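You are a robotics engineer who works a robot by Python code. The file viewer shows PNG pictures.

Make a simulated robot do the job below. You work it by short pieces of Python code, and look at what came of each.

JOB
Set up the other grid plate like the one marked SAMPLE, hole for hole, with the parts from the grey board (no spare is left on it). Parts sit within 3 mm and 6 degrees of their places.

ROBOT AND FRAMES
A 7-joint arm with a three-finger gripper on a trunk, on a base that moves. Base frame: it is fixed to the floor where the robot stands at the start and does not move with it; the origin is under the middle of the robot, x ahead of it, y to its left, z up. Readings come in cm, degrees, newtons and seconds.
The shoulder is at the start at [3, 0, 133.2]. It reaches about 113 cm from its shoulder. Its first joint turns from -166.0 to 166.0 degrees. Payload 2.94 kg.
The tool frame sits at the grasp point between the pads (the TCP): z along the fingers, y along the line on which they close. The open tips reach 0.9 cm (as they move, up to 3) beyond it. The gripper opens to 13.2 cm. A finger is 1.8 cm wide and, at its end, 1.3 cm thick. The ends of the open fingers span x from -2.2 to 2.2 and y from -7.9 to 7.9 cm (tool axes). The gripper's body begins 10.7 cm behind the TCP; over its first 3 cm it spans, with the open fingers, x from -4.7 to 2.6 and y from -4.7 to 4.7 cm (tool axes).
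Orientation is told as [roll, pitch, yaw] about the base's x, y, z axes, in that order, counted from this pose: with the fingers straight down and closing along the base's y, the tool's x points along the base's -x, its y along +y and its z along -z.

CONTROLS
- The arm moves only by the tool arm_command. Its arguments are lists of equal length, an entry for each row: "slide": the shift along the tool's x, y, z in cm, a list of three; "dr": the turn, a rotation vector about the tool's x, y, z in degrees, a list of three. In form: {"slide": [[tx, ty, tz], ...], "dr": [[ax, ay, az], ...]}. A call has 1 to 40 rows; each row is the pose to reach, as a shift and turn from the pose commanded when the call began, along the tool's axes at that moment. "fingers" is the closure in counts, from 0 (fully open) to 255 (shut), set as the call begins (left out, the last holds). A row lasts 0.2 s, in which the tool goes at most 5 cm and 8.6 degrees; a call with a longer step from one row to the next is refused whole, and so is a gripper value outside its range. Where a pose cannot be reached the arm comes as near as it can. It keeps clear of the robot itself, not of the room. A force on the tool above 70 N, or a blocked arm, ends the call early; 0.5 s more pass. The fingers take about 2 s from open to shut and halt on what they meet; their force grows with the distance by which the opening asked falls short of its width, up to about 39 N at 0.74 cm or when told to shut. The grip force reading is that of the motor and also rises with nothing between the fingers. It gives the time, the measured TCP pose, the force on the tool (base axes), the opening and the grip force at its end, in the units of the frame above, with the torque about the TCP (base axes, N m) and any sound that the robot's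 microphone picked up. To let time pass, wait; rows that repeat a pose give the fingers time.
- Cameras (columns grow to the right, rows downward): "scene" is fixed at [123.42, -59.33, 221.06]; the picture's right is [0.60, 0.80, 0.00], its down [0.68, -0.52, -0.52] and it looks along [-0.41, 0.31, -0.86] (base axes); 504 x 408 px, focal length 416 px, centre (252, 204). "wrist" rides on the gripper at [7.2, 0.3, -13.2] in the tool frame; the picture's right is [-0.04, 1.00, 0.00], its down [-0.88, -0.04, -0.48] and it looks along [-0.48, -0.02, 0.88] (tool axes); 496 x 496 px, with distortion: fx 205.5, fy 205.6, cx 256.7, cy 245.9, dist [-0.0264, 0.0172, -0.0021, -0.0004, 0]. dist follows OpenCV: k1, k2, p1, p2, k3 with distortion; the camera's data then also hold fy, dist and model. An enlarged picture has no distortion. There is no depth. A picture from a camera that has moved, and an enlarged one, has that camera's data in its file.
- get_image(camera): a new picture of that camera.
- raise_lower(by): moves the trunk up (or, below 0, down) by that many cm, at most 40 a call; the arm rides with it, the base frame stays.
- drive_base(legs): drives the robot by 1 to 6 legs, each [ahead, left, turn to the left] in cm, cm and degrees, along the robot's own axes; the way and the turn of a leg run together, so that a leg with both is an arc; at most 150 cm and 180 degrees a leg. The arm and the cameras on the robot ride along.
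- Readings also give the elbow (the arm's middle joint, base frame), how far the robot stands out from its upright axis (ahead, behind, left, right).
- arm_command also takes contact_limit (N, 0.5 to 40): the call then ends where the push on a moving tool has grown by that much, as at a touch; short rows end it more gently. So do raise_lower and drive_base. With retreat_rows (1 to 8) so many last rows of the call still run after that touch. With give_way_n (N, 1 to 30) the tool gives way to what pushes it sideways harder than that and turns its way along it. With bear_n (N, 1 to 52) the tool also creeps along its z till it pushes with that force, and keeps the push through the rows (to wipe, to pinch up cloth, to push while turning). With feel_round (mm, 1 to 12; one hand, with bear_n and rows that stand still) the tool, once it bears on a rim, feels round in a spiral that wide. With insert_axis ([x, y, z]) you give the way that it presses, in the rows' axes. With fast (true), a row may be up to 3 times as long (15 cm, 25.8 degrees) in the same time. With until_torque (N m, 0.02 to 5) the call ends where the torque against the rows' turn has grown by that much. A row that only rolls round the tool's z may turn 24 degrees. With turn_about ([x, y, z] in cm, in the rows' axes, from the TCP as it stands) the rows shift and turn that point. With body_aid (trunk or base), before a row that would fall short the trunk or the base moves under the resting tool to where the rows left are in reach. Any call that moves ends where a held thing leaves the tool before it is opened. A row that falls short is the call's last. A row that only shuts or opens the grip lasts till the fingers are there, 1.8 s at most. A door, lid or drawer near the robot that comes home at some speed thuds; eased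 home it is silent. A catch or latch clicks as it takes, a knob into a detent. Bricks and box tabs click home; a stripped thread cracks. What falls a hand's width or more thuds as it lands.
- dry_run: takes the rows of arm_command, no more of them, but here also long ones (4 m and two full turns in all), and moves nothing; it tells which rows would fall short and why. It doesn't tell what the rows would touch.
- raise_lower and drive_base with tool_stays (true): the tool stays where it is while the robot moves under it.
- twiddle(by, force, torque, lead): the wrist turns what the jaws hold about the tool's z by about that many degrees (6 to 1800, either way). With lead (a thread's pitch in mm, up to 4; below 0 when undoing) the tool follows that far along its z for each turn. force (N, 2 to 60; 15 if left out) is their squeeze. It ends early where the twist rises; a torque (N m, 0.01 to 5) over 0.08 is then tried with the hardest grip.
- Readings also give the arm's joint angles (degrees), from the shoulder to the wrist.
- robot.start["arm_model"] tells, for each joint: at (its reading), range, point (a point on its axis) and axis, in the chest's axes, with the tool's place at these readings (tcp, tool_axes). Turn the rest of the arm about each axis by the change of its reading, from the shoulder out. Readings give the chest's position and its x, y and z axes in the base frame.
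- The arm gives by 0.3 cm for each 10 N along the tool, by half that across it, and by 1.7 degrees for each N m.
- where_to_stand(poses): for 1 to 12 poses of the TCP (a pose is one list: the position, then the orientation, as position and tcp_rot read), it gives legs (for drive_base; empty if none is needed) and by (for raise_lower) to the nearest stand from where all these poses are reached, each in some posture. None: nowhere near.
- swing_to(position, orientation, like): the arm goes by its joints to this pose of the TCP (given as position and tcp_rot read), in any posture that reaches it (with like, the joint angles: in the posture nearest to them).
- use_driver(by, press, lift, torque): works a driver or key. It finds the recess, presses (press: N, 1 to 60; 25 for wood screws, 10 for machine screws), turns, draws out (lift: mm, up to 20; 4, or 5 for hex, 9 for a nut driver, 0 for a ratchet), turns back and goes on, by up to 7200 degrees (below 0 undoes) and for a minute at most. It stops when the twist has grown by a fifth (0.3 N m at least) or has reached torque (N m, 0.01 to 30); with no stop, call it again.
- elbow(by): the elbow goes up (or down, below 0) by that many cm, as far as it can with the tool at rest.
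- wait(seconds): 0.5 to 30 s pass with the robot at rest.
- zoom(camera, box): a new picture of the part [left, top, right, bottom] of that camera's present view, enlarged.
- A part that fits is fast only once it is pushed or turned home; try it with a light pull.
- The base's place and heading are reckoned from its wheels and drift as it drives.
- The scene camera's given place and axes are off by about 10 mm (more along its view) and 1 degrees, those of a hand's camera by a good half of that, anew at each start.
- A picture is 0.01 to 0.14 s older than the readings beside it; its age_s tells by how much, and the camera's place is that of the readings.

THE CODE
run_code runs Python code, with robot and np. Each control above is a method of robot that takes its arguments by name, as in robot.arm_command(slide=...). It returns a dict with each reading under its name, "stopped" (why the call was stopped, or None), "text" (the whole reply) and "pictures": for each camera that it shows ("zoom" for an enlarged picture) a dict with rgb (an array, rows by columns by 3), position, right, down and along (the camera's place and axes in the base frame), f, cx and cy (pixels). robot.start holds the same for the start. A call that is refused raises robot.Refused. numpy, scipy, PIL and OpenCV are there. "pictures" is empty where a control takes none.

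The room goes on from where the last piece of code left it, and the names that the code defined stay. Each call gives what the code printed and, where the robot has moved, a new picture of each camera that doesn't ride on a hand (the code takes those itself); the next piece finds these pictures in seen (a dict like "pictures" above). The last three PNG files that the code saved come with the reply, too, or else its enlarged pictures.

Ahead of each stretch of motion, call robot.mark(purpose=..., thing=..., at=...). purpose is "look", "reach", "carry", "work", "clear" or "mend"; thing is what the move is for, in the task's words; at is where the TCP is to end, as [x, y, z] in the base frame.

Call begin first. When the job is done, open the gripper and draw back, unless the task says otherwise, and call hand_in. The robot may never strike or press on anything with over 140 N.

Request:
begin()

```text
The code runs in /workdir/runs/start0.
time: 0.0
position: [8.64, -50.64, 114.77]
tcp_rot: [0.0, 0.1, 0.1]
contact_force: [0.4, -0.3, 0.6]
ft_torque: [0.0, -0.01, 0.01]
opening: 13.22
grip_force: 0.1
joint angles: [83.7, 6.6, 33.2, 98.6, 0.0, 41.5, -83.7]
elbow: [5.29, -19.88, 170.08]
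trunk travel left (down, up): [-39.6, 14.4]
robot x, y, heading: [0.24, 0.31, 0.1]
stands out: [27.0, 27.0, 27.0, 59.5]
chest position: [0.19, -0.3, 133.14]
chest axes: [[1.0, 0.0, -0.0009], [0.0, 1.0, 0.0027], [0.0009, -0.0027, 1.0]]
at 0 s; pictures: scene
```

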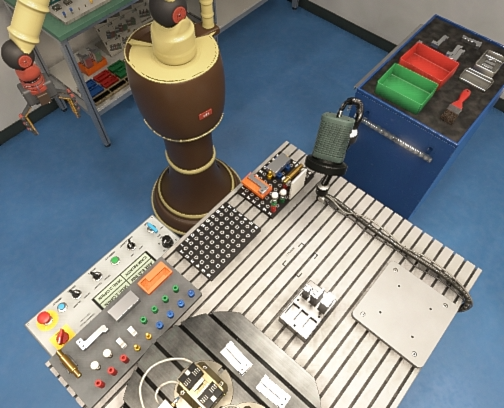

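```python
print(robot.start.keys())
for k,v in robot.start.items():
    if k not in('pictures','text'): print(k,v)
for k,v in robot.start['pictures'].items():
    print(k,{a:b for a,b in v.items() if a!='rgb'})
z1=robot.zoom(camera='scene',box=[230,140,330,221])
z2=robot.zoom(camera='scene',box=[165,195,275,284])
z3=robot.zoom(camera='scene',box=[40,250,210,388])
```

```text
dict_keys(['stopped', 'text', 'time', 'position', 'tcp_rot', 'contact_force', 'ft_torque', 'opening', 'grip_force', 'joint angles', 'elbow', 'trunk travel left (down, up)', 'robot x, y, heading', 'stands out', 'chest position', 'chest axes', 'pictures', 'arm_model'])
stopped None
time 0.0
position [8.64, -50.64, 114.77]
tcp_rot [0.0, 0.1, 0.1]
contact_force [0.4, -0.3, 0.6]
ft_torque [0.0, -0.01, 0.01]
opening 13.22
grip_force 0.1
joint angles [83.7, 6.6, 33.2, 98.6, 0.0, 41.5, -83.7]
elbow [5.29, -19.88, 170.08]
trunk travel left (down, up) [-39.6, 14.4]
robot x, y, heading [0.24, 0.31, 0.1]
stands out [27.0, 27.0, 27.0, 59.5]
chest position [0.19, -0.3, 133.14]
chest axes [[1.0, 0.0, -0.0009], [0.0, 1.0, 0.0027], [0.0009, -0.0027, 1.0]]
arm_model {'at': [83.68, 6.58, 33.21, 98.57, -0.02, 41.54, -83.67], 'range': [[-164.0, 164.0], [-84.0, 118.0], [-26.0, 95.0], [2.0, 147.0], [-164.0, 164.0], [-115.0, 115.0], [-172.0, 172.0]], 'point': [[2.89, 0.31, -17.69], [2.88, 0.36, 0.11], [3.14, -2.12, 22.33], [5.05, -19.48, 36.9], [6.36, -31.32, 29.82], [8.44, -49.91, 8.9], [8.44, -49.94, 1.9]], 'axis': [[0.0009, -0.0027, -1.0], [0.9939, 0.11, 0.0006], [0.9939, 0.11, 0.0006], [0.9939, 0.11, 0.0006], [0.0738, -0.6624, -0.7455], [0.9939, 0.1103, 0.0004], [0.0009, -0.0044, -1.0]], 'slides': [False, False, False, False, False, False, False], 'tcp': [8.46, -50.03, -17.9], 'tool_axes': [[-1.0, -0.0001, -0.0009], [-0.0001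, 1.0, -0.0044], [0.0009, -0.0044, -1.0]]}
scene {'position': array([123.42, -59.33, 221.06]), 'right': array([0.6028, 0.7979, 0.    ]), 'down': array([ 0.6828, -0.5159, -0.5173]), 'along': array([-0.4127,  0.3118, -0.8558]), 'f': 416.3, 'cx': 252.0, 'cy': 204.0, 'age_s': 0.128}
wrist {'position': array([  1.46, -50.28, 127.98]), 'right': array([0.0422, 0.9991, 0.0013]), 'down': array([ 0.8787, -0.0378,  0.4759]), 'along': array([ 0.4756, -0.0189, -0.8795]), 'f': 205.5, 'cx': 256.7, 'cy': 245.9, 'fy': 205.6, 'dist': array([-0.0264,  0.0172, -0.0021, -0.0004,  0.    ]), 'model': 'radial', 'age_s': 0.098}
at 0 s; pictures: 002_zoom.png, 003_zoom.png, 004_zoom.png
```

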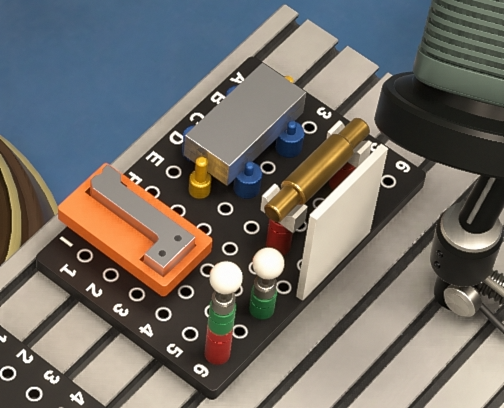

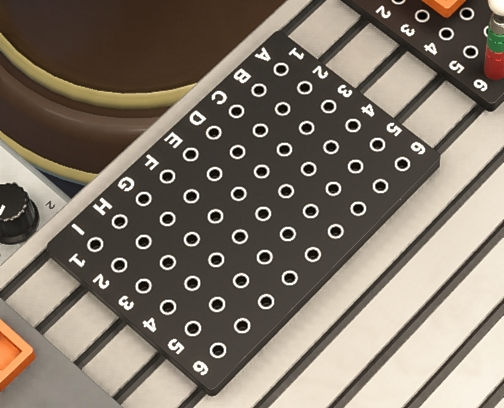

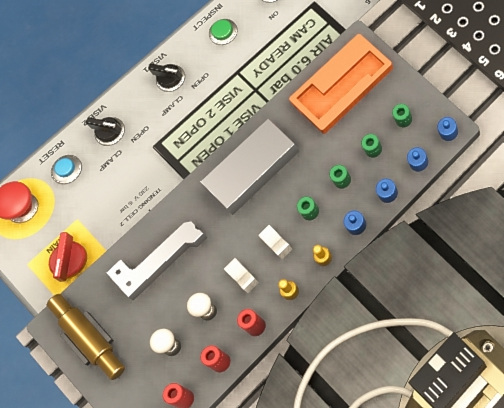

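```python
from PIL import Image
import cv2
def save(p,name,s=2):
    im=Image.fromarray(p['rgb'] if isinstance(p,dict) else p)
    im=im.resize((int(im.width*s),int(im.height*s)),Image.LANCZOS); im.save(name)
def Z(cam,box,name=None,s=2):
    r=robot.zoom(camera=cam,box=box); p=r['pictures']['zoom']
    if name: save(p,name,s)
    return p
a=Z('scene',[238,150,322,218],'a.png')
b=Z('scene',[50,315,134,383],'b.png')
c=Z('scene',[115,255,199,323],'c.png')
print({k:v for k,v in a.items() if k!='rgb'},a['rgb'].shape)
```

```text
{'position': array([123.42, -59.33, 221.06]), 'right': array([0.6028, 0.7979, 0.    ]), 'down': array([ 0.6828, -0.5159, -0.5173]), 'along': array([-0.4127,  0.3118, -0.8558]), 'f': 2498.0, 'cx': 84.0, 'cy': 324.0, 'age_s': 0.128} (408, 504, 3)
at 0 s; pictures: a.png, b.png, c.png
```

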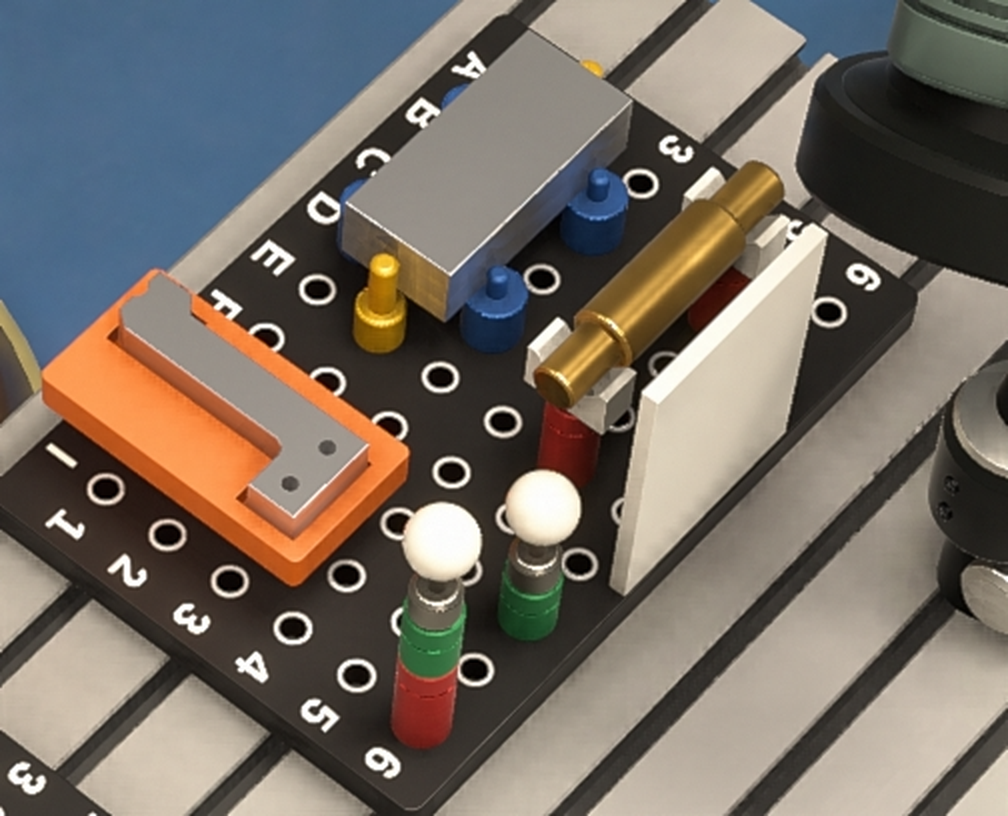

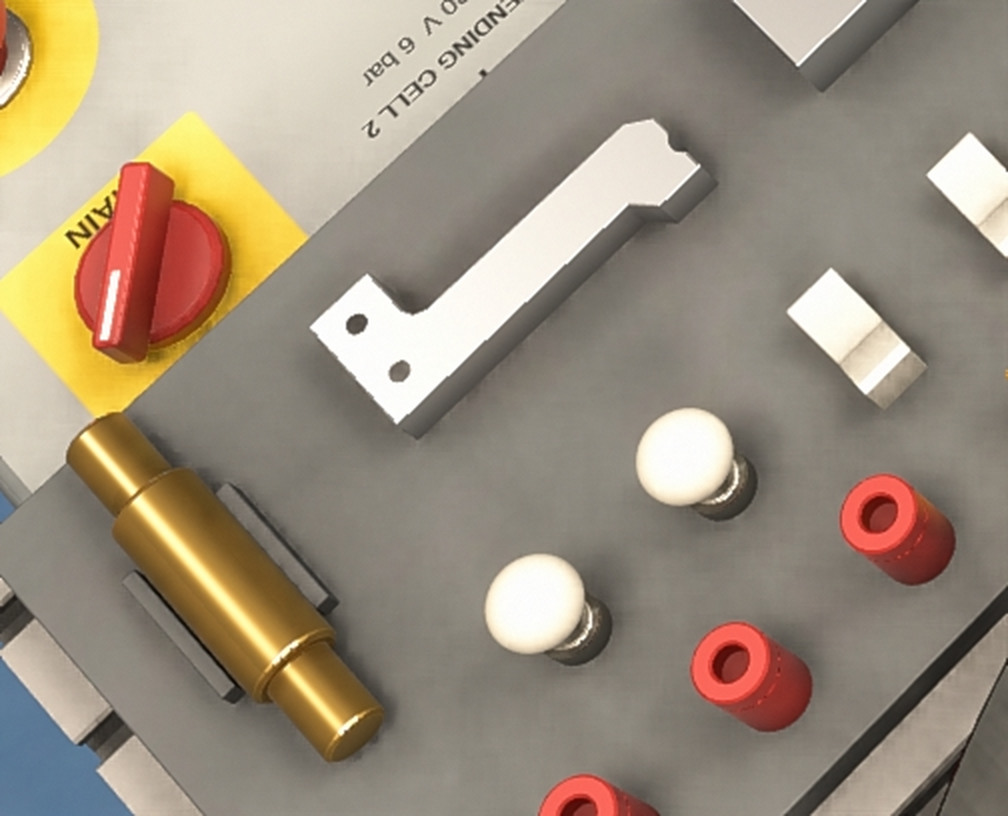

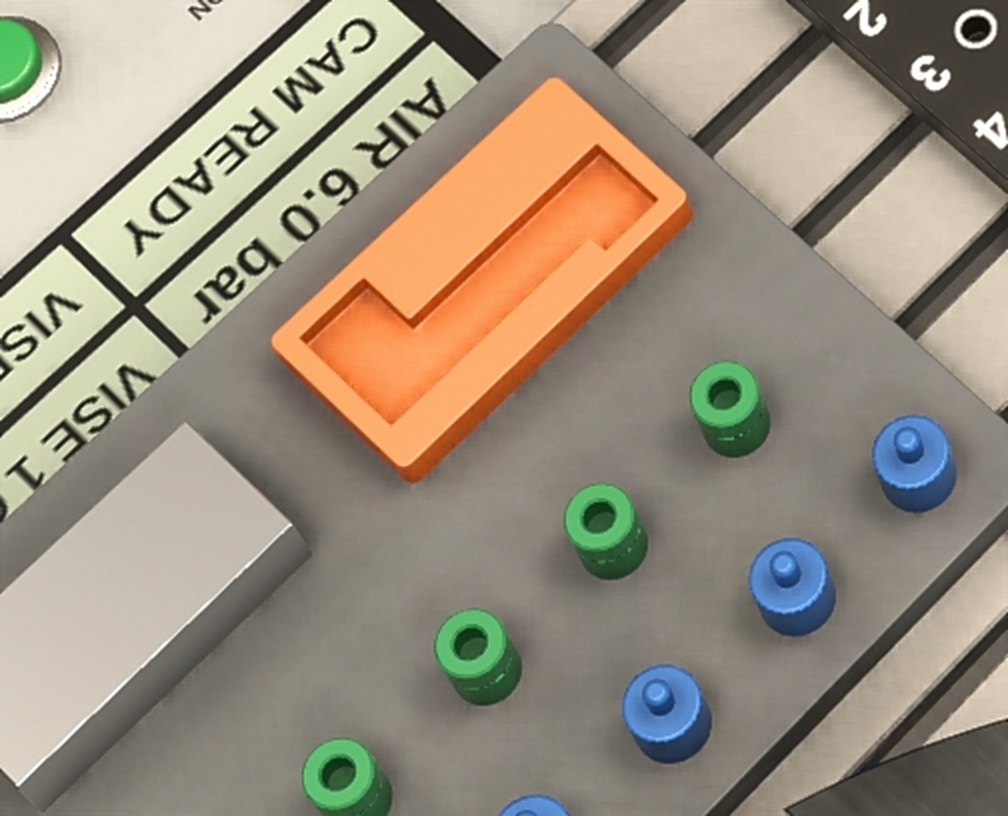

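```python
d=Z('scene',[100,295,184,363],'a.png')
e=Z('scene',[40,340,140,408],'b.png')
w=robot.get_image(camera='wrist')['pictures']['wrist']; save(w,'c.png')
```

```text
at 0 s; pictures: a.png, b.png, c.png
```

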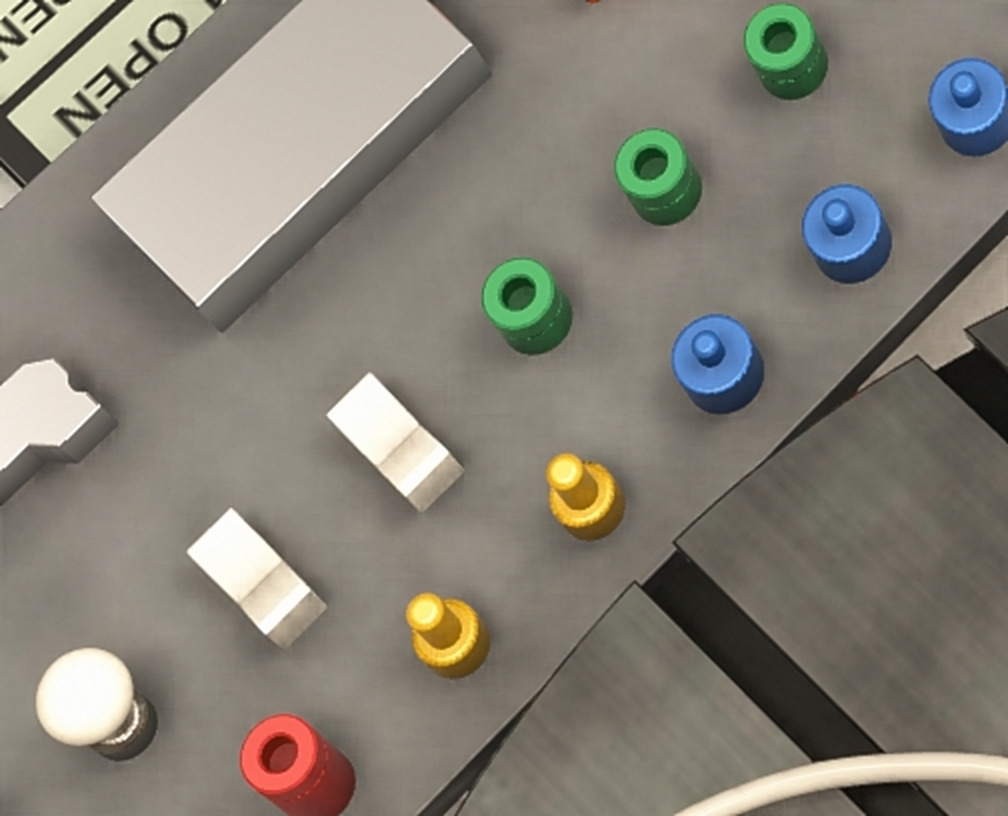

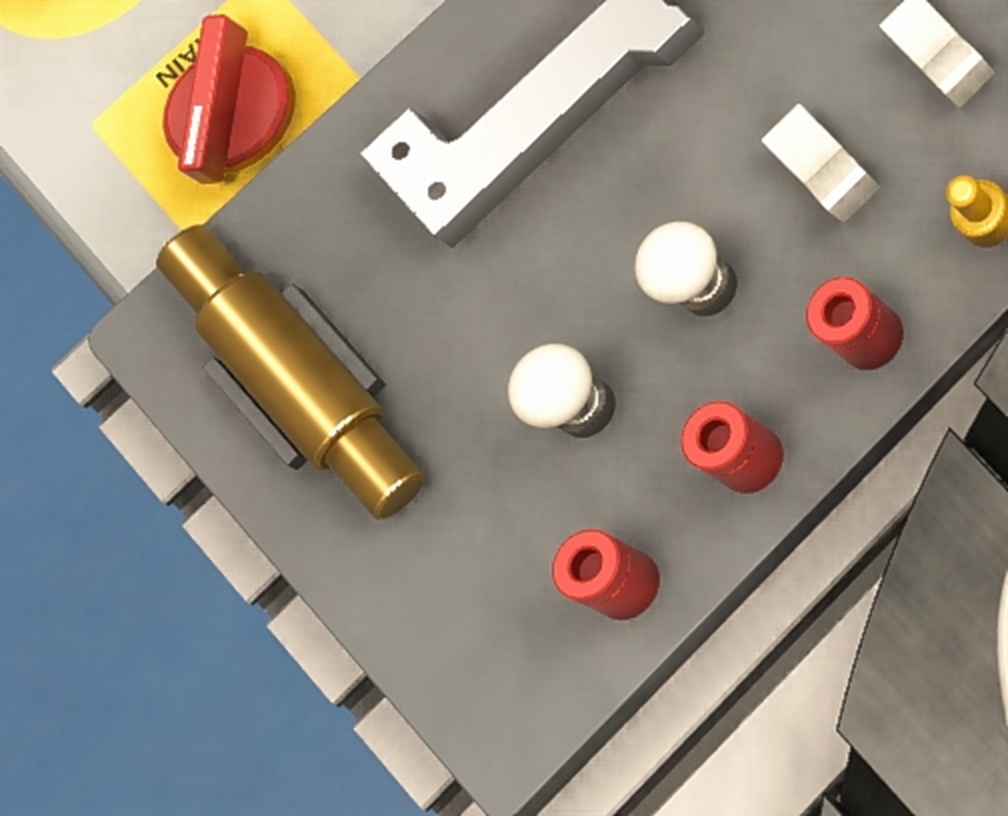

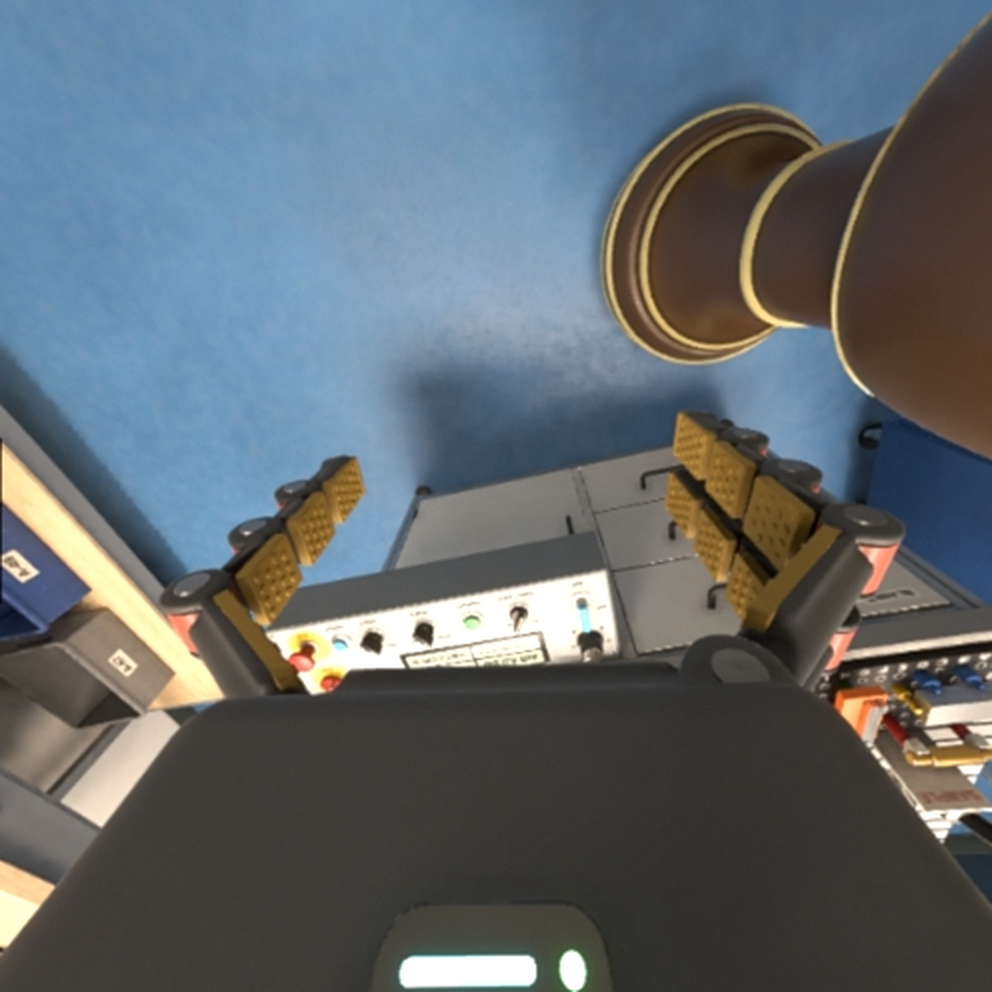

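```python
ws=Z('wrist',[406,320,496,410],'a.png')
print({k:v for k,v in ws.items() if k!='rgb'},ws['rgb'].shape)
f=Z('scene',[260,60,420,260],'b.png')
g=Z('scene',[100,280,340,408],'c.png')
```

```text
{'position': array([  1.46, -50.28, 127.98]), 'right': array([0.0422, 0.9991, 0.0013]), 'down': array([ 0.8787, -0.0378,  0.4759]), 'along': array([ 0.4756, -0.0189, -0.8795]), 'f': 1115.4, 'cx': -813.8, 'cy': -407.1, 'age_s': 0.098} (496, 496, 3)
at 0 s; pictures: a.png, b.png, c.png
```

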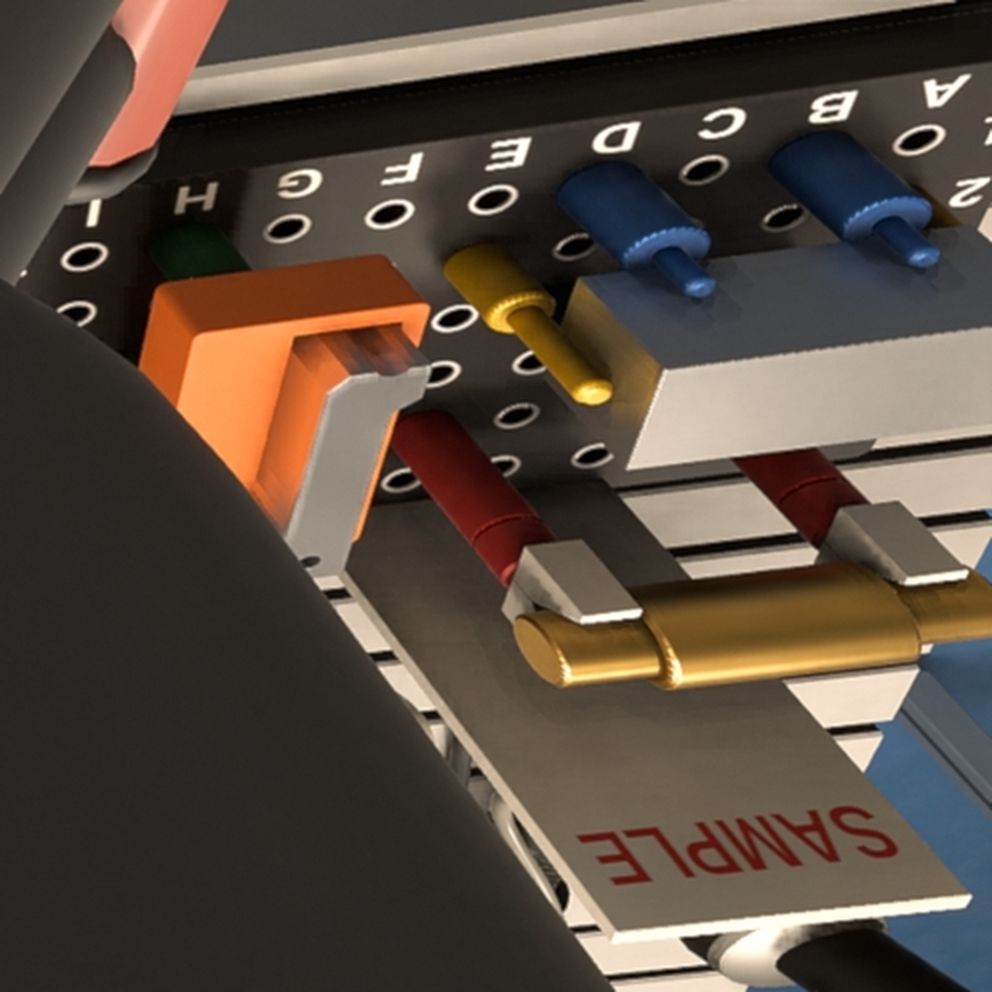

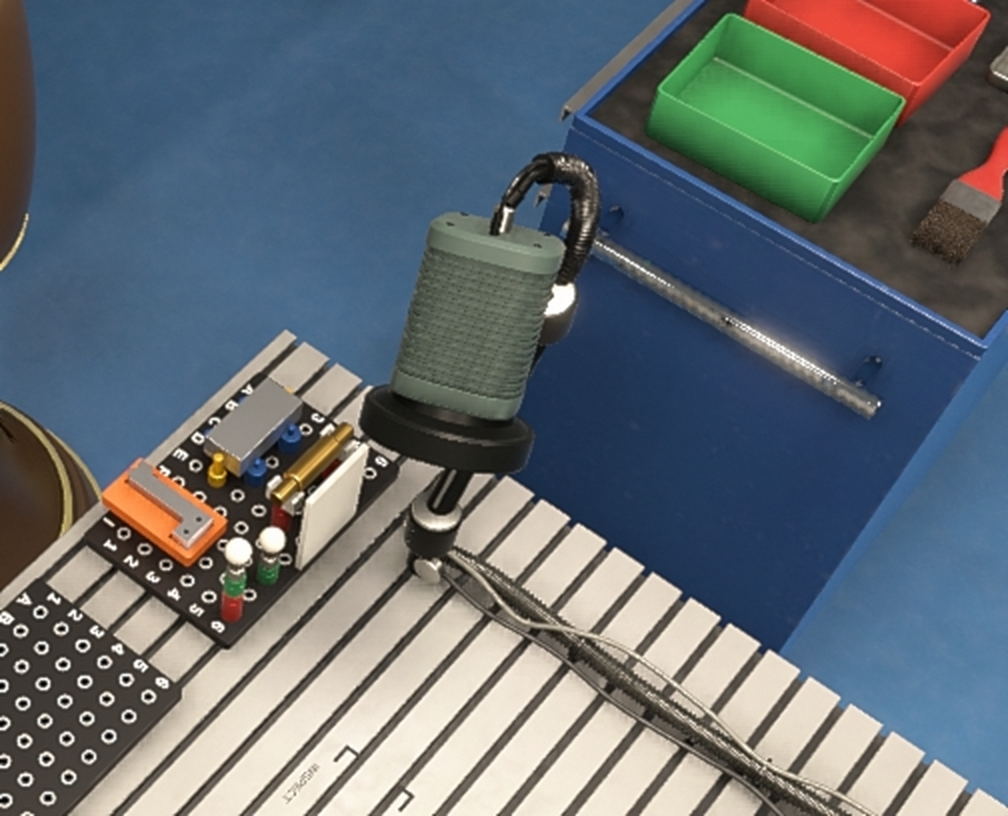

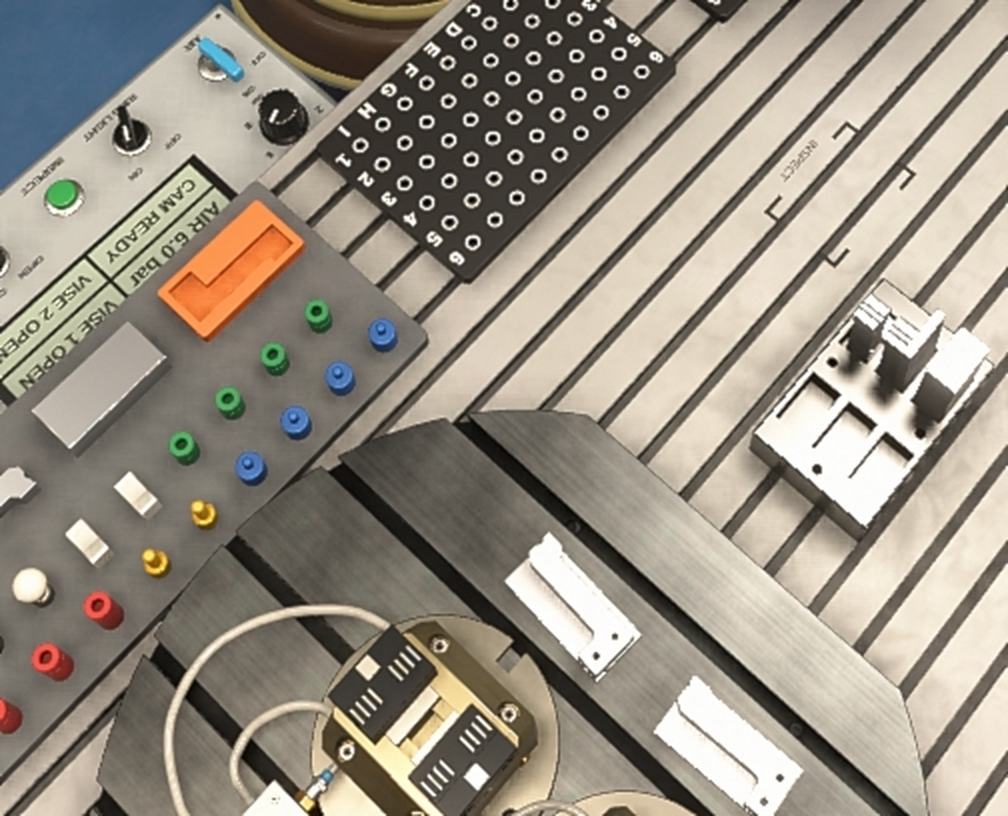

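```python
def ray(p,u,v):
    if 'dist' in p and p.get('dist') is not None:
        K=np.array([[p['f'],0,p['cx']],[0,p.get('fy',p['f']),p['cy']],[0,0,1]])
        x,y=cv2.undistortPoints(np.array([[[u,v]]],float),K,np.array(p['dist']))[0,0]
    else: x,y=(u-p['cx'])/p['f'],(v-p['cy'])/p['f']
    d=p['right']*x+p['down']*y+p['along']; return d/np.linalg.norm(d)
def onz(p,u,v,z):
    d=ray(p,u,v); return p['position']+d*(z-p['position'][2])/d[2]
def tri(obs):
    A=np.zeros((3,3));b=np.zeros(3)
    for p,u,v in obs:
        d=ray(p,u,v);M=np.eye(3)-np.outer(d,d);A+=M;b+=M@p['position']
    X=np.linalg.solve(A,b)
    return X,[np.linalg.norm(np.cross(X-p['position'],ray(p,u,v))) for p,u,v in obs]
sa=a
print('E1',tri([(sa,317/2,290/2),(ws,492/2,199/2)]))
print('I1',tri([(sa,105/2,489/2),(ws,84/2,257/2)]))
print('F1',tri([(sa,266/2,339/2),(ws,389/2,214/2)]))
p=z2['pictures']['zoom']
for z in (84,86,88,90,92):
    A1=onz(p,281,69,z);A6=onz(p,402,163,z);I1=onz(p,95,245,z);I6=onz(p,218,350,z)
    print(z,A1.round(2),A6.round(2),I1.round(2),I6.round(2),np.linalg.norm(A1-A6)/5,np.linalg.norm(A1-I1)/8,np.linalg.norm(I6-A6)/8)
```

```text
E1 (array([52.60046098,  0.32350803, 90.85325685]), [np.float64(0.4011756780378254), np.float64(0.401175678037815)])
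I1 (array([54.46661396, -9.3398707 , 90.77469367]), [np.float64(0.6029038231046755), np.float64(0.6029038231046719)])
F1 (array([53.08527821, -2.06889111, 90.82813514]), [np.float64(0.44994436552835393), np.float64(0.4499443655283564)])
84 [ 53.57 -18.83  84.  ] [ 66.66 -16.1   84.  ] [ 57.87 -39.81  84.  ] [ 71.01 -37.04  84.  ] 2.6736277483275646 2.6777352459470887 2.6730986926270957
86 [ 54.59 -19.42  86.  ] [ 67.49 -16.74  86.  ] [ 58.82 -40.1   86.  ] [ 71.77 -37.37  86.  ] 2.634613772720859 2.6386613331213615 2.634092437080225
88 [ 55.61 -20.01  88.  ] [ 68.32 -17.37  88.  ] [ 59.78 -40.38  88.  ] [ 72.54 -37.69  88.  ] 2.5955997971141542 2.5995874202956344 2.5950861815333544
90 [ 56.63 -20.6   90.  ] [ 69.15 -18.    90.  ] [ 60.74 -40.67  90.  ] [ 73.3  -38.02  90.  ] 2.556585821507449 2.560513507469907 2.5560799259864817
92 [ 57.65 -21.19  92.  ] [ 69.97 -18.63  92.  ] [ 61.69 -40.95  92.  ] [ 74.07 -38.34  92.  ] 2.5175718459007435 2.5214395946441797 2.517073670439611
at 0 s; pictures: none, as the robot has not moved
```

```python
from scipy.spatial.transform import Rotation as Rot
from scipy.optimize import least_squares
from scipy import ndimage as ndi
def proj(p,X):
    X=np.asarray(X,float); d=X-p['position']
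    x=d@p['right'];y=d@p['down'];z=d@p['along']
    x=x/z;y=y/z
    if p.get('dist') is not None:
        k1,k2,p1,p2,k3=p['dist'];r2=x*x+y*y;c=1+k1*r2+k2*r2*r2+k3*r2**3
        x,y=x*c+2*p1*x*y+p2*(r2+2*x*x),y*c+p1*(r2+2*y*y)+2*p2*x*y
    return np.stack([p['f']*x+p['cx'],p.get('fy',p['f'])*y+p['cy']],-1)
# pixel convention test: zoom box [238,150..] cx=84 => (252-238)*6=84, so centre is in edge coords (pixel i spans i..i+1)
def sample(p,X,off=0.5):
    uv=proj(p,X).astype(np.float32)-off
    return cv2.remap(p['rgb'],uv[...,0],uv[...,1],cv2.INTER_CUBIC,borderMode=cv2.BORDER_CONSTANT)
def axes(th):
    c,s=np.cos(np.radians(th)),np.sin(np.radians(th)); return np.array([c,s,0]),np.array([-s,c,0])
def topview(p,O,th,ur,vr,res=0.02):
    eu,ev=axes(th)
    U,V=np.meshgrid(np.arange(ur[0],ur[1],res),np.arange(vr[1],vr[0],-res))
    return sample(p,O+U[...,None]*eu+V[...,None]*ev)
def ringfit(p,X,th=0,r0=0.40,r1=0.56,search=0.5):
    res=0.02;n=int((0.75+search)/res)
    g=np.arange(-n,n+1)*res;U,V=np.meshgrid(g,g)
    P=X+np.stack([U,V,0*U],-1)
    uv=proj(p,P);h,w=p['rgb'].shape[:2]
    c=uv[n,n]
    if not(5<c[0]<w-5 and 5<c[1]<h-5): return None
    im=sample(p,P).astype(np.float32).min(-1)
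    m=int(0.75/res);gg=np.arange(-m,m+1)*res;R=np.hypot(*np.meshgrid(gg,gg))
    T=ndi.gaussian_filter(((R>r0)&(R<r1)).astype(np.float32),1.5)
    cc=cv2.matchTemplate(im,T,cv2.TM_CCOEFF_NORMED)
    j,i=np.unravel_index(cc.argmax(),cc.shape)
    if not(0<i<cc.shape[1]-1 and 0<j<cc.shape[0]-1): return None
    f=lambda a,b,c:0.5*(a-c)/(a-2*b+c)
    di=f(*cc[j,i-1:i+2]);dj=f(*cc[j-1:j+2,i])
    Y=X+np.array([(i+di-(n-m))*res,(j+dj-(n-m))*res,0])
    return Y,cc[j,i],proj(p,Y)
st=Z('scene',[170,200,270,281])
ZS=92.9
A1=onz(p,281,69,ZS);I1=onz(p,95,245,ZS)
th=np.degrees(np.arctan2(*(A1-I1)[[1,0]]))-90;print(A1,I1,th)
rows='ABCDEFGHI'
def grid(O,th,pitch=2.5):
    eu,ev=axes(th); return {f'{r}{c+1}':O+eu*c*pitch-ev*i*pitch for i,r in enumerate(rows) for c in range(6)}
G=grid(A1,th); found={}
for k,X in G.items():
    r=ringfit(st,X)
    if r and r[1]>0.6: found[k]=r
print(len(found),np.mean([r[1] for r in found.values()]))
def fitgrid(found,O,th):
    def res(q):
        g=grid(np.array([q[0],q[1],O[2]]),q[2],q[3]); return np.concatenate([(g[k]-r[0])[:2] for k,r in found.items()])
    s=least_squares(res,[O[0],O[1],th,2.5]); return s.x,np.std(s.fun)
qT,e=fitgrid(found,A1,th);print(qT,e); sceneT=found
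E1=onz(sa,317/2,290/2,ZS);eu,ev=axes(qT[2]);SA1=E1+10*ev
G=grid(SA1,qT[2]);found={}
for k,X in G.items():
    r=ringfit(sa,X)
    if r and r[1]>0.6: found[k]=r
print(list(found));qS,e=fitgrid(found,SA1,th);print(qS,e); sceneS=found
im=topview(sa,np.array([qS[0],qS[1],ZS]),qS[2],(-4,17),(-24,6),0.03)
for i in range(9):
    for c in range(6): cv2.circle(im,(int((c*2.5+4)/0.03),int((6+i*2.5)/0.03)),3,(255,0,255),-1)
save(im,'a.png',1)
```

```text
[ 58.10921237 -21.45708087  92.9       ] [ 62.12449495 -41.0813639   92.9       ] 11.563562787107728
54 0.90520716
[ 58.13993715 -21.42476883  11.54501299   2.50140643] 0.02002760436510644
['A3', 'A6', 'C3', 'E1', 'E3', 'E4', 'F1', 'F2', 'F3', 'F4', 'F6', 'H4', 'H6', 'I1', 'I2', 'I3', 'I4', 'I5']
[52.02901935  8.79879764 11.46641124  2.48966912] 0.027884086772783978
at 0 s; pictures: a.png
```

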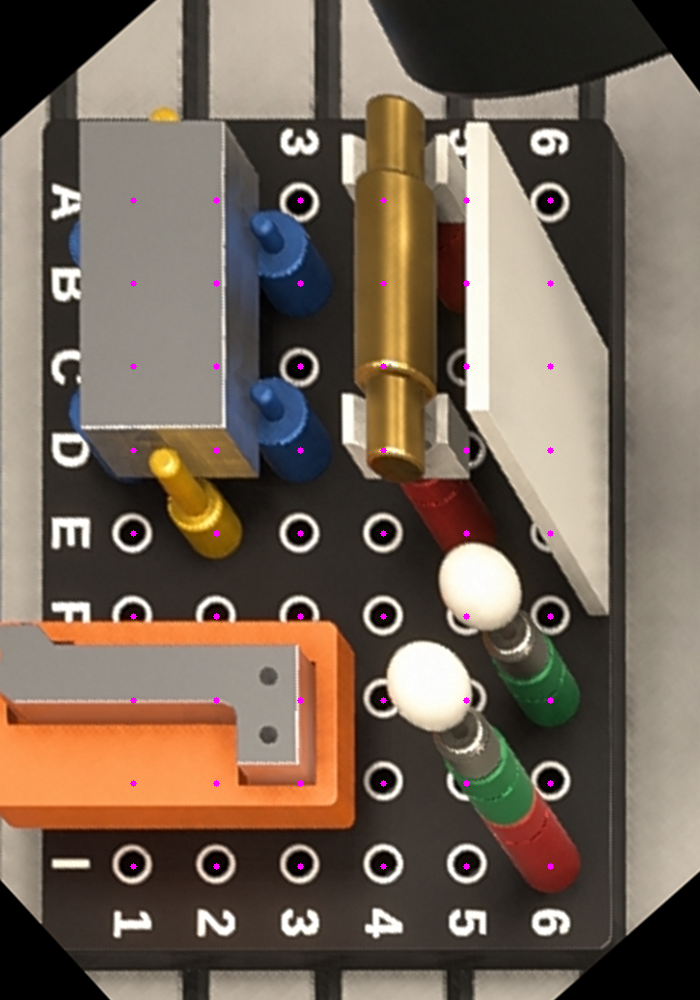

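```python
TH=11.53;eu,ev=axes(TH);OT=np.array([qT[0],qT[1],ZS])
def uvz(X,O=None): 
    d=np.asarray(X)-(OT if O is None else O); return np.array([d@eu,d@ev,d[2]])
bz=Z('scene',[15,200,272,408])
im=topview(bz,OT,TH,(-25,35),(-80,5),0.085)
for u in range(-25,35,5): cv2.putText(im,str(u),(int((u+25)/0.085),12),0,0.4,(255,0,255)); cv2.line(im,(int((u+25)/0.085),0),(int((u+25)/0.085),20),(255,0,255))
for v in range(-80,5,5): cv2.putText(im,str(v),(0,int((5-v)/0.085)),0,0.4,(255,0,255)); cv2.line(im,(0,int((5-v)/0.085)),(20,int((5-v)/0.085)),(255,0,255))
save(im,'a.png',1)
w2=Z('wrist',[120,220,330,350],'b.png')
s0=robot.start['pictures']['scene']
for nm,(u,v) in dict(panel_c1=(152,215),panel_c2=(26,326),table_corner=(291,143)).items():
    for z in (80,85,90): print(nm,z,uvz(onz(s0,u,v,z)).round(1))
print('robot',uvz([0,0,0]))
```

```text
panel_c1 80 [-25.9 -15.8 -12.9]
panel_c1 85 [-23.  -17.   -7.9]
panel_c1 90 [-20.1 -18.2  -2.9]
panel_c2 80 [-25.3 -72.5 -12.9]
panel_c2 85 [-22.4 -71.7  -7.9]
panel_c2 90 [-19.5 -70.9  -2.9]
table_corner 80 [ -7.8  48.2 -12.9]
table_corner 85 [-5.5 44.7 -7.9]
table_corner 90 [-3.2 41.2 -2.9]
robot [-52.68427967  32.61348934 -92.9       ]
at 0 s; pictures: a.png, b.png
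```

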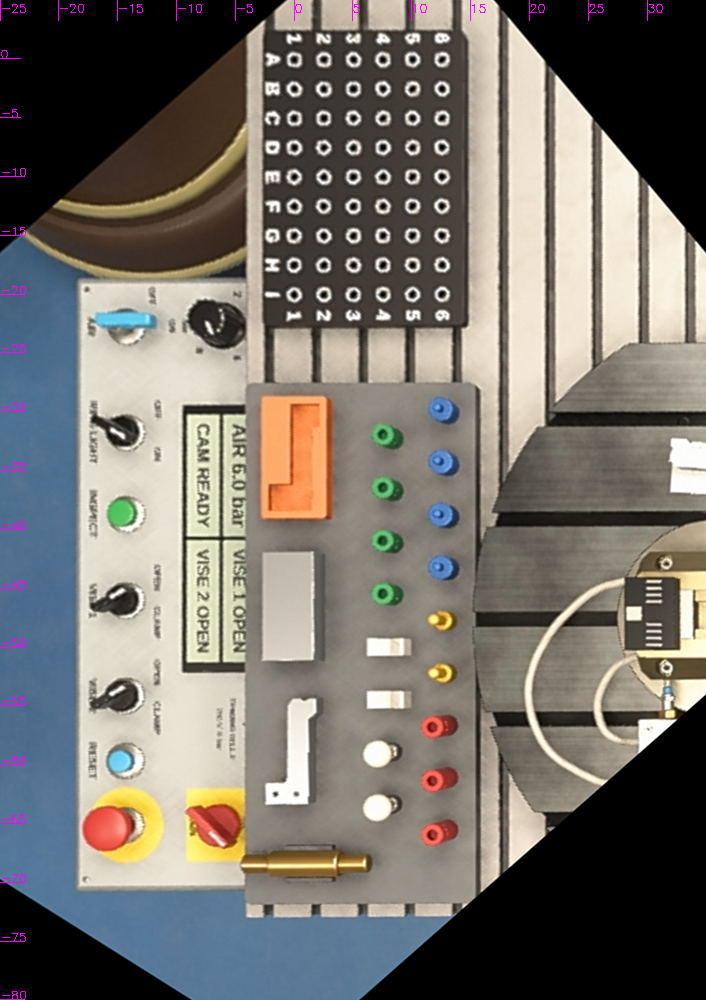

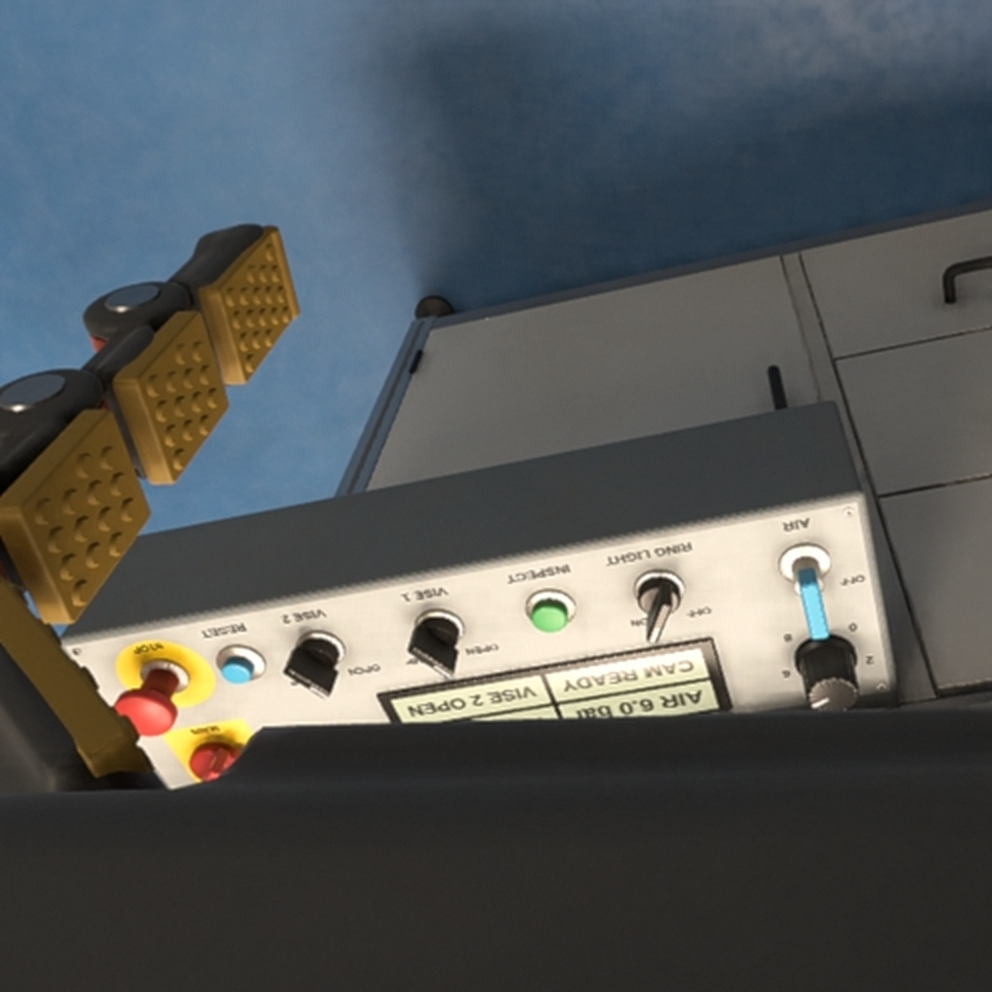

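```python
pz=Z('scene',[130,205,214,273],'a.png')
ins=onz(s0,297,255,91.5);print('inspect mark',uvz(ins).round(1))
print('pole',uvz(onz(s0,322,196,91.5)).round(1))
for z in (110,120,125,130,135,140,150): print(z,'ring',uvz(onz(s0,327,165,z)).round(1),'left',uvz(onz(s0,306,160,z)).round(1),'top',uvz(onz(s0,338,118,z)).round(1))
w0=robot.start['pictures']['wrist']
for nm,(u,v) in dict(cabfoot=(211,246),shelf1=(0,205),shelf2=(80,305)).items():
    for z in (0,60,90): print(nm,z,uvz(onz(w0,u,v,z)).round(1))
w3=Z('wrist',[0,160,180,340],'b.png')
```

```text
inspect mark [29.4  3.5 -1.4]
pole [21.6 28.2 -1.4]
110 ring [20.6 27.8 17.1] left [14.2 24.9 17.1] top [11.3 47.3 17.1]
120 ring [23.8 20.8 27.1] left [18.  18.1 27.1] top [15.4 38.5 27.1]
125 ring [25.5 17.3 32.1] left [19.9 14.8 32.1] top [17.4 34.1 32.1]
130 ring [27.1 13.8 37.1] left [21.8 11.4 37.1] top [19.4 29.7 37.1]
135 ring [28.7 10.3 42.1] left [23.7  8.  42.1] top [21.5 25.3 42.1]
140 ring [30.3  6.8 47.1] left [25.6  4.6 47.1] top [23.5 20.9 47.1]
150 ring [33.5 -0.3 57.1] left [29.4 -2.1 57.1] top [27.5 12.2 57.1]
cabfoot 0 [ -1.8 -64.9 -92.9]
cabfoot 60 [-29.7 -42.4 -32.9]
cabfoot 90 [-43.6 -31.2  -2.9]
shelf1 0 [ -61.8 -185.1  -92.9]
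shelf1 60 [ -61.6 -106.3  -32.9]
shelf1 90 [-61.5 -66.9  -2.9]
shelf2 0 [  25.4 -192.8  -92.9]
shelf2 60 [ -15.3 -110.3  -32.9]
shelf2 90 [-35.6 -69.1  -2.9]
at 0 s; pictures: a.png, b.png
```

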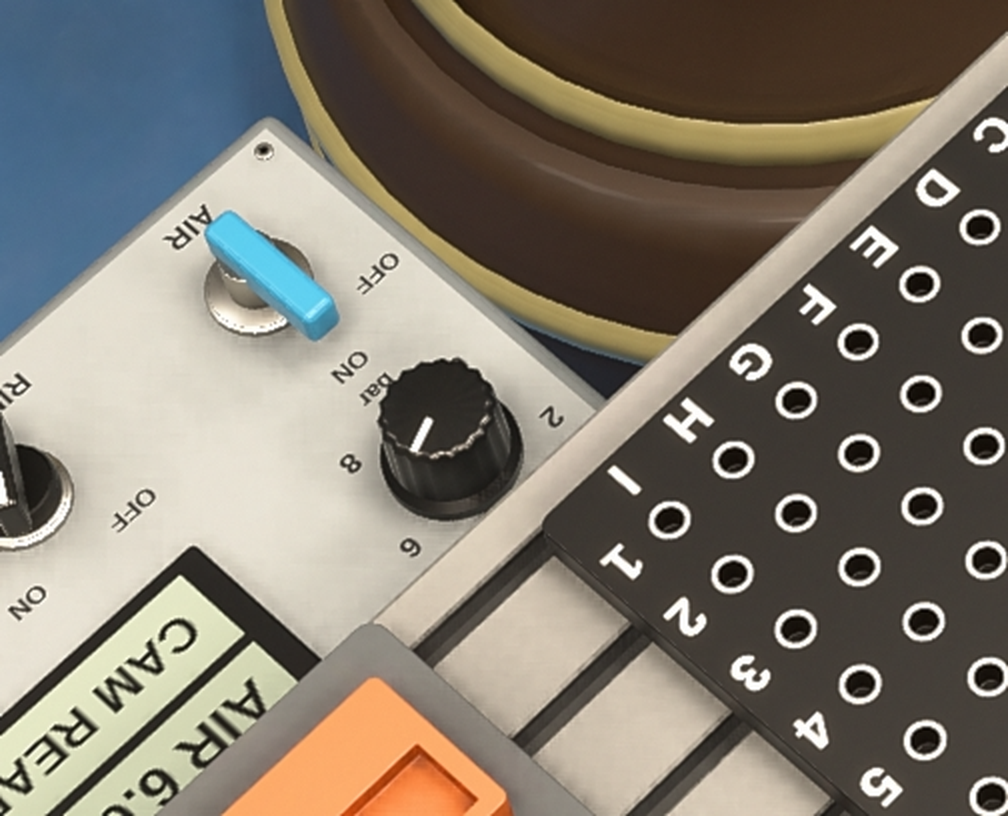

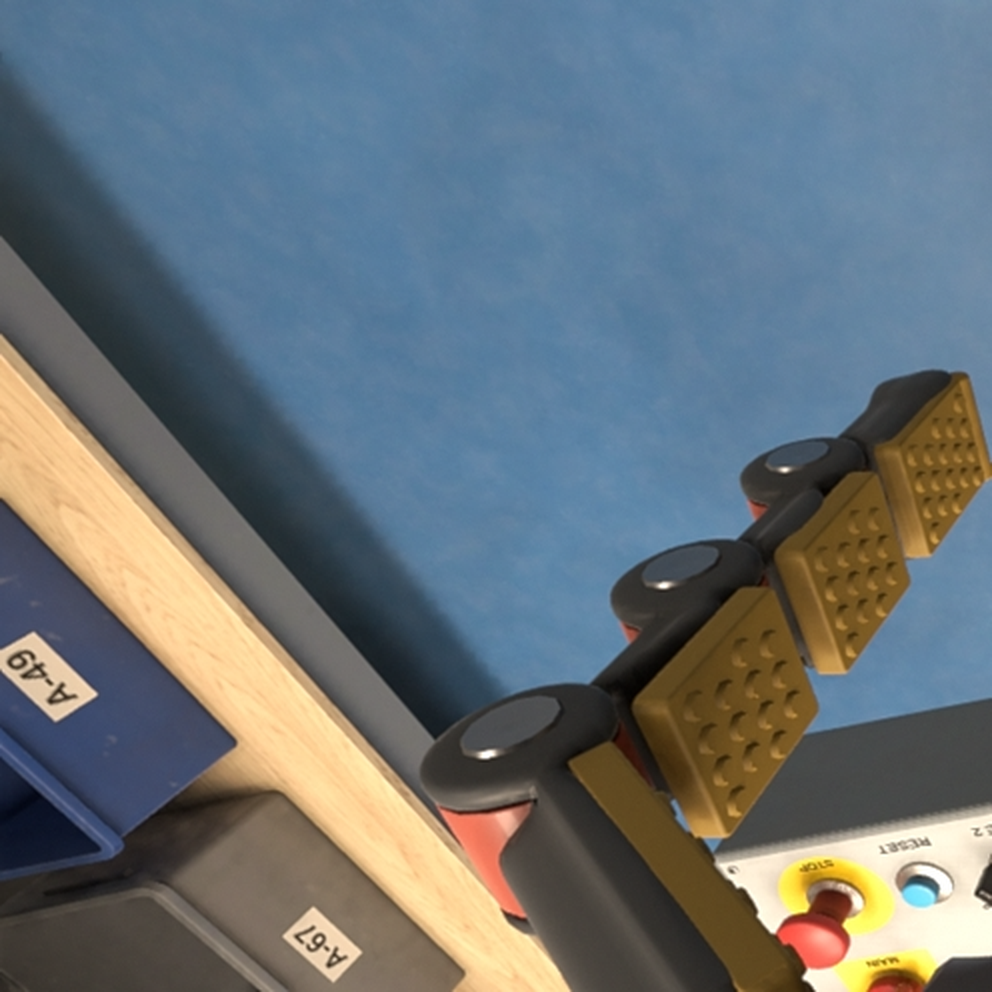

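```python
X,e=tri([(pz,263/2,151/2),(w2,848/2,511/2)]);print('panel screw',uvz(X).round(1),e)
def W(u,v,h): return OT+eu*u+ev*v+np.array([0,0,h])
poses=[list(W(12.5,-66,4))+[0,0,TH],list(W(12.5,0,4))+[0,0,TH],list(W(0,0,4))+[0,0,TH],list(W(1,-68,4))+[0,0,TH],list(W(0,-34,4))+[0,0,TH-90],list(W(10,-6,10))+[0,0,TH-90]]
r=robot.where_to_stand(poses=[[float(x) for x in q] for q in poses]);print(r['text'])
rz=Z('scene',[0,0,252,204],'a.png')
```

```text
panel screw [-22.7 -15.9  -8.9] [np.float64(1.581939128021174), np.float64(1.5819391280211672)]
legs: [[22.5, -45.0, 0.0]]
by: 0.0
at 0 s; pictures: scene, a.png
```

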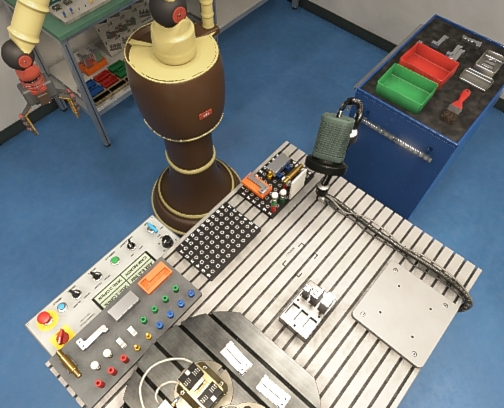

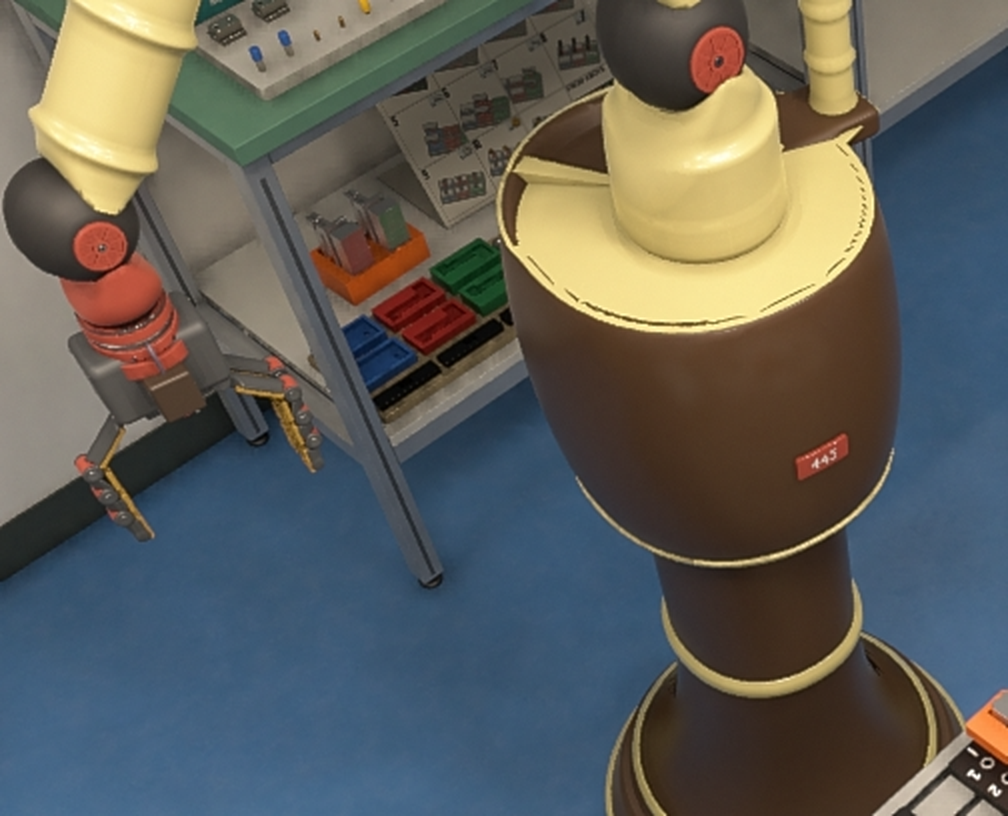

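```python
fo_L=Z('wrist',[125,205,208,288],'a.png')
fo_R=Z('wrist',[320,195,403,278],'b.png')
fo_pose=(robot.start['position'],robot.start['tcp_rot'])
robot.mark(purpose='reach',thing='parts on the grey board',at=[18.6,-110.6,114.8])
r=robot.drive_base(legs=[[10,-60,0]]);print(r['text'])
```

```text
time: 4.0
position: [17.38, -109.86, 114.85]
tcp_rot: [0.0, 0.0, -0.4]
contact_force: [0.1, -0.3, 0.3]
ft_torque: [0.02, -0.03, 0.01]
opening: 13.22
grip_force: 0.1
joint angles: [83.7, 6.4, 33.2, 98.7, -0.1, 41.6, -83.6]
elbow: [14.09, -79.27, 170.1]
trunk travel left (down, up): [-39.6, 14.4]
robot x, y, heading: [9.02, -59.46, -0.4]
stands out: [27.0, 27.1, 27.0, 59.3]
chest position: [9.39, -59.52, 133.1]
chest axes: [[1.0, -0.0096, -0.0007], [0.0096, 1.0, 0.0018], [0.0007, -0.0018, 1.0]]
at 4 s; pictures: scene, a.png, b.png
```

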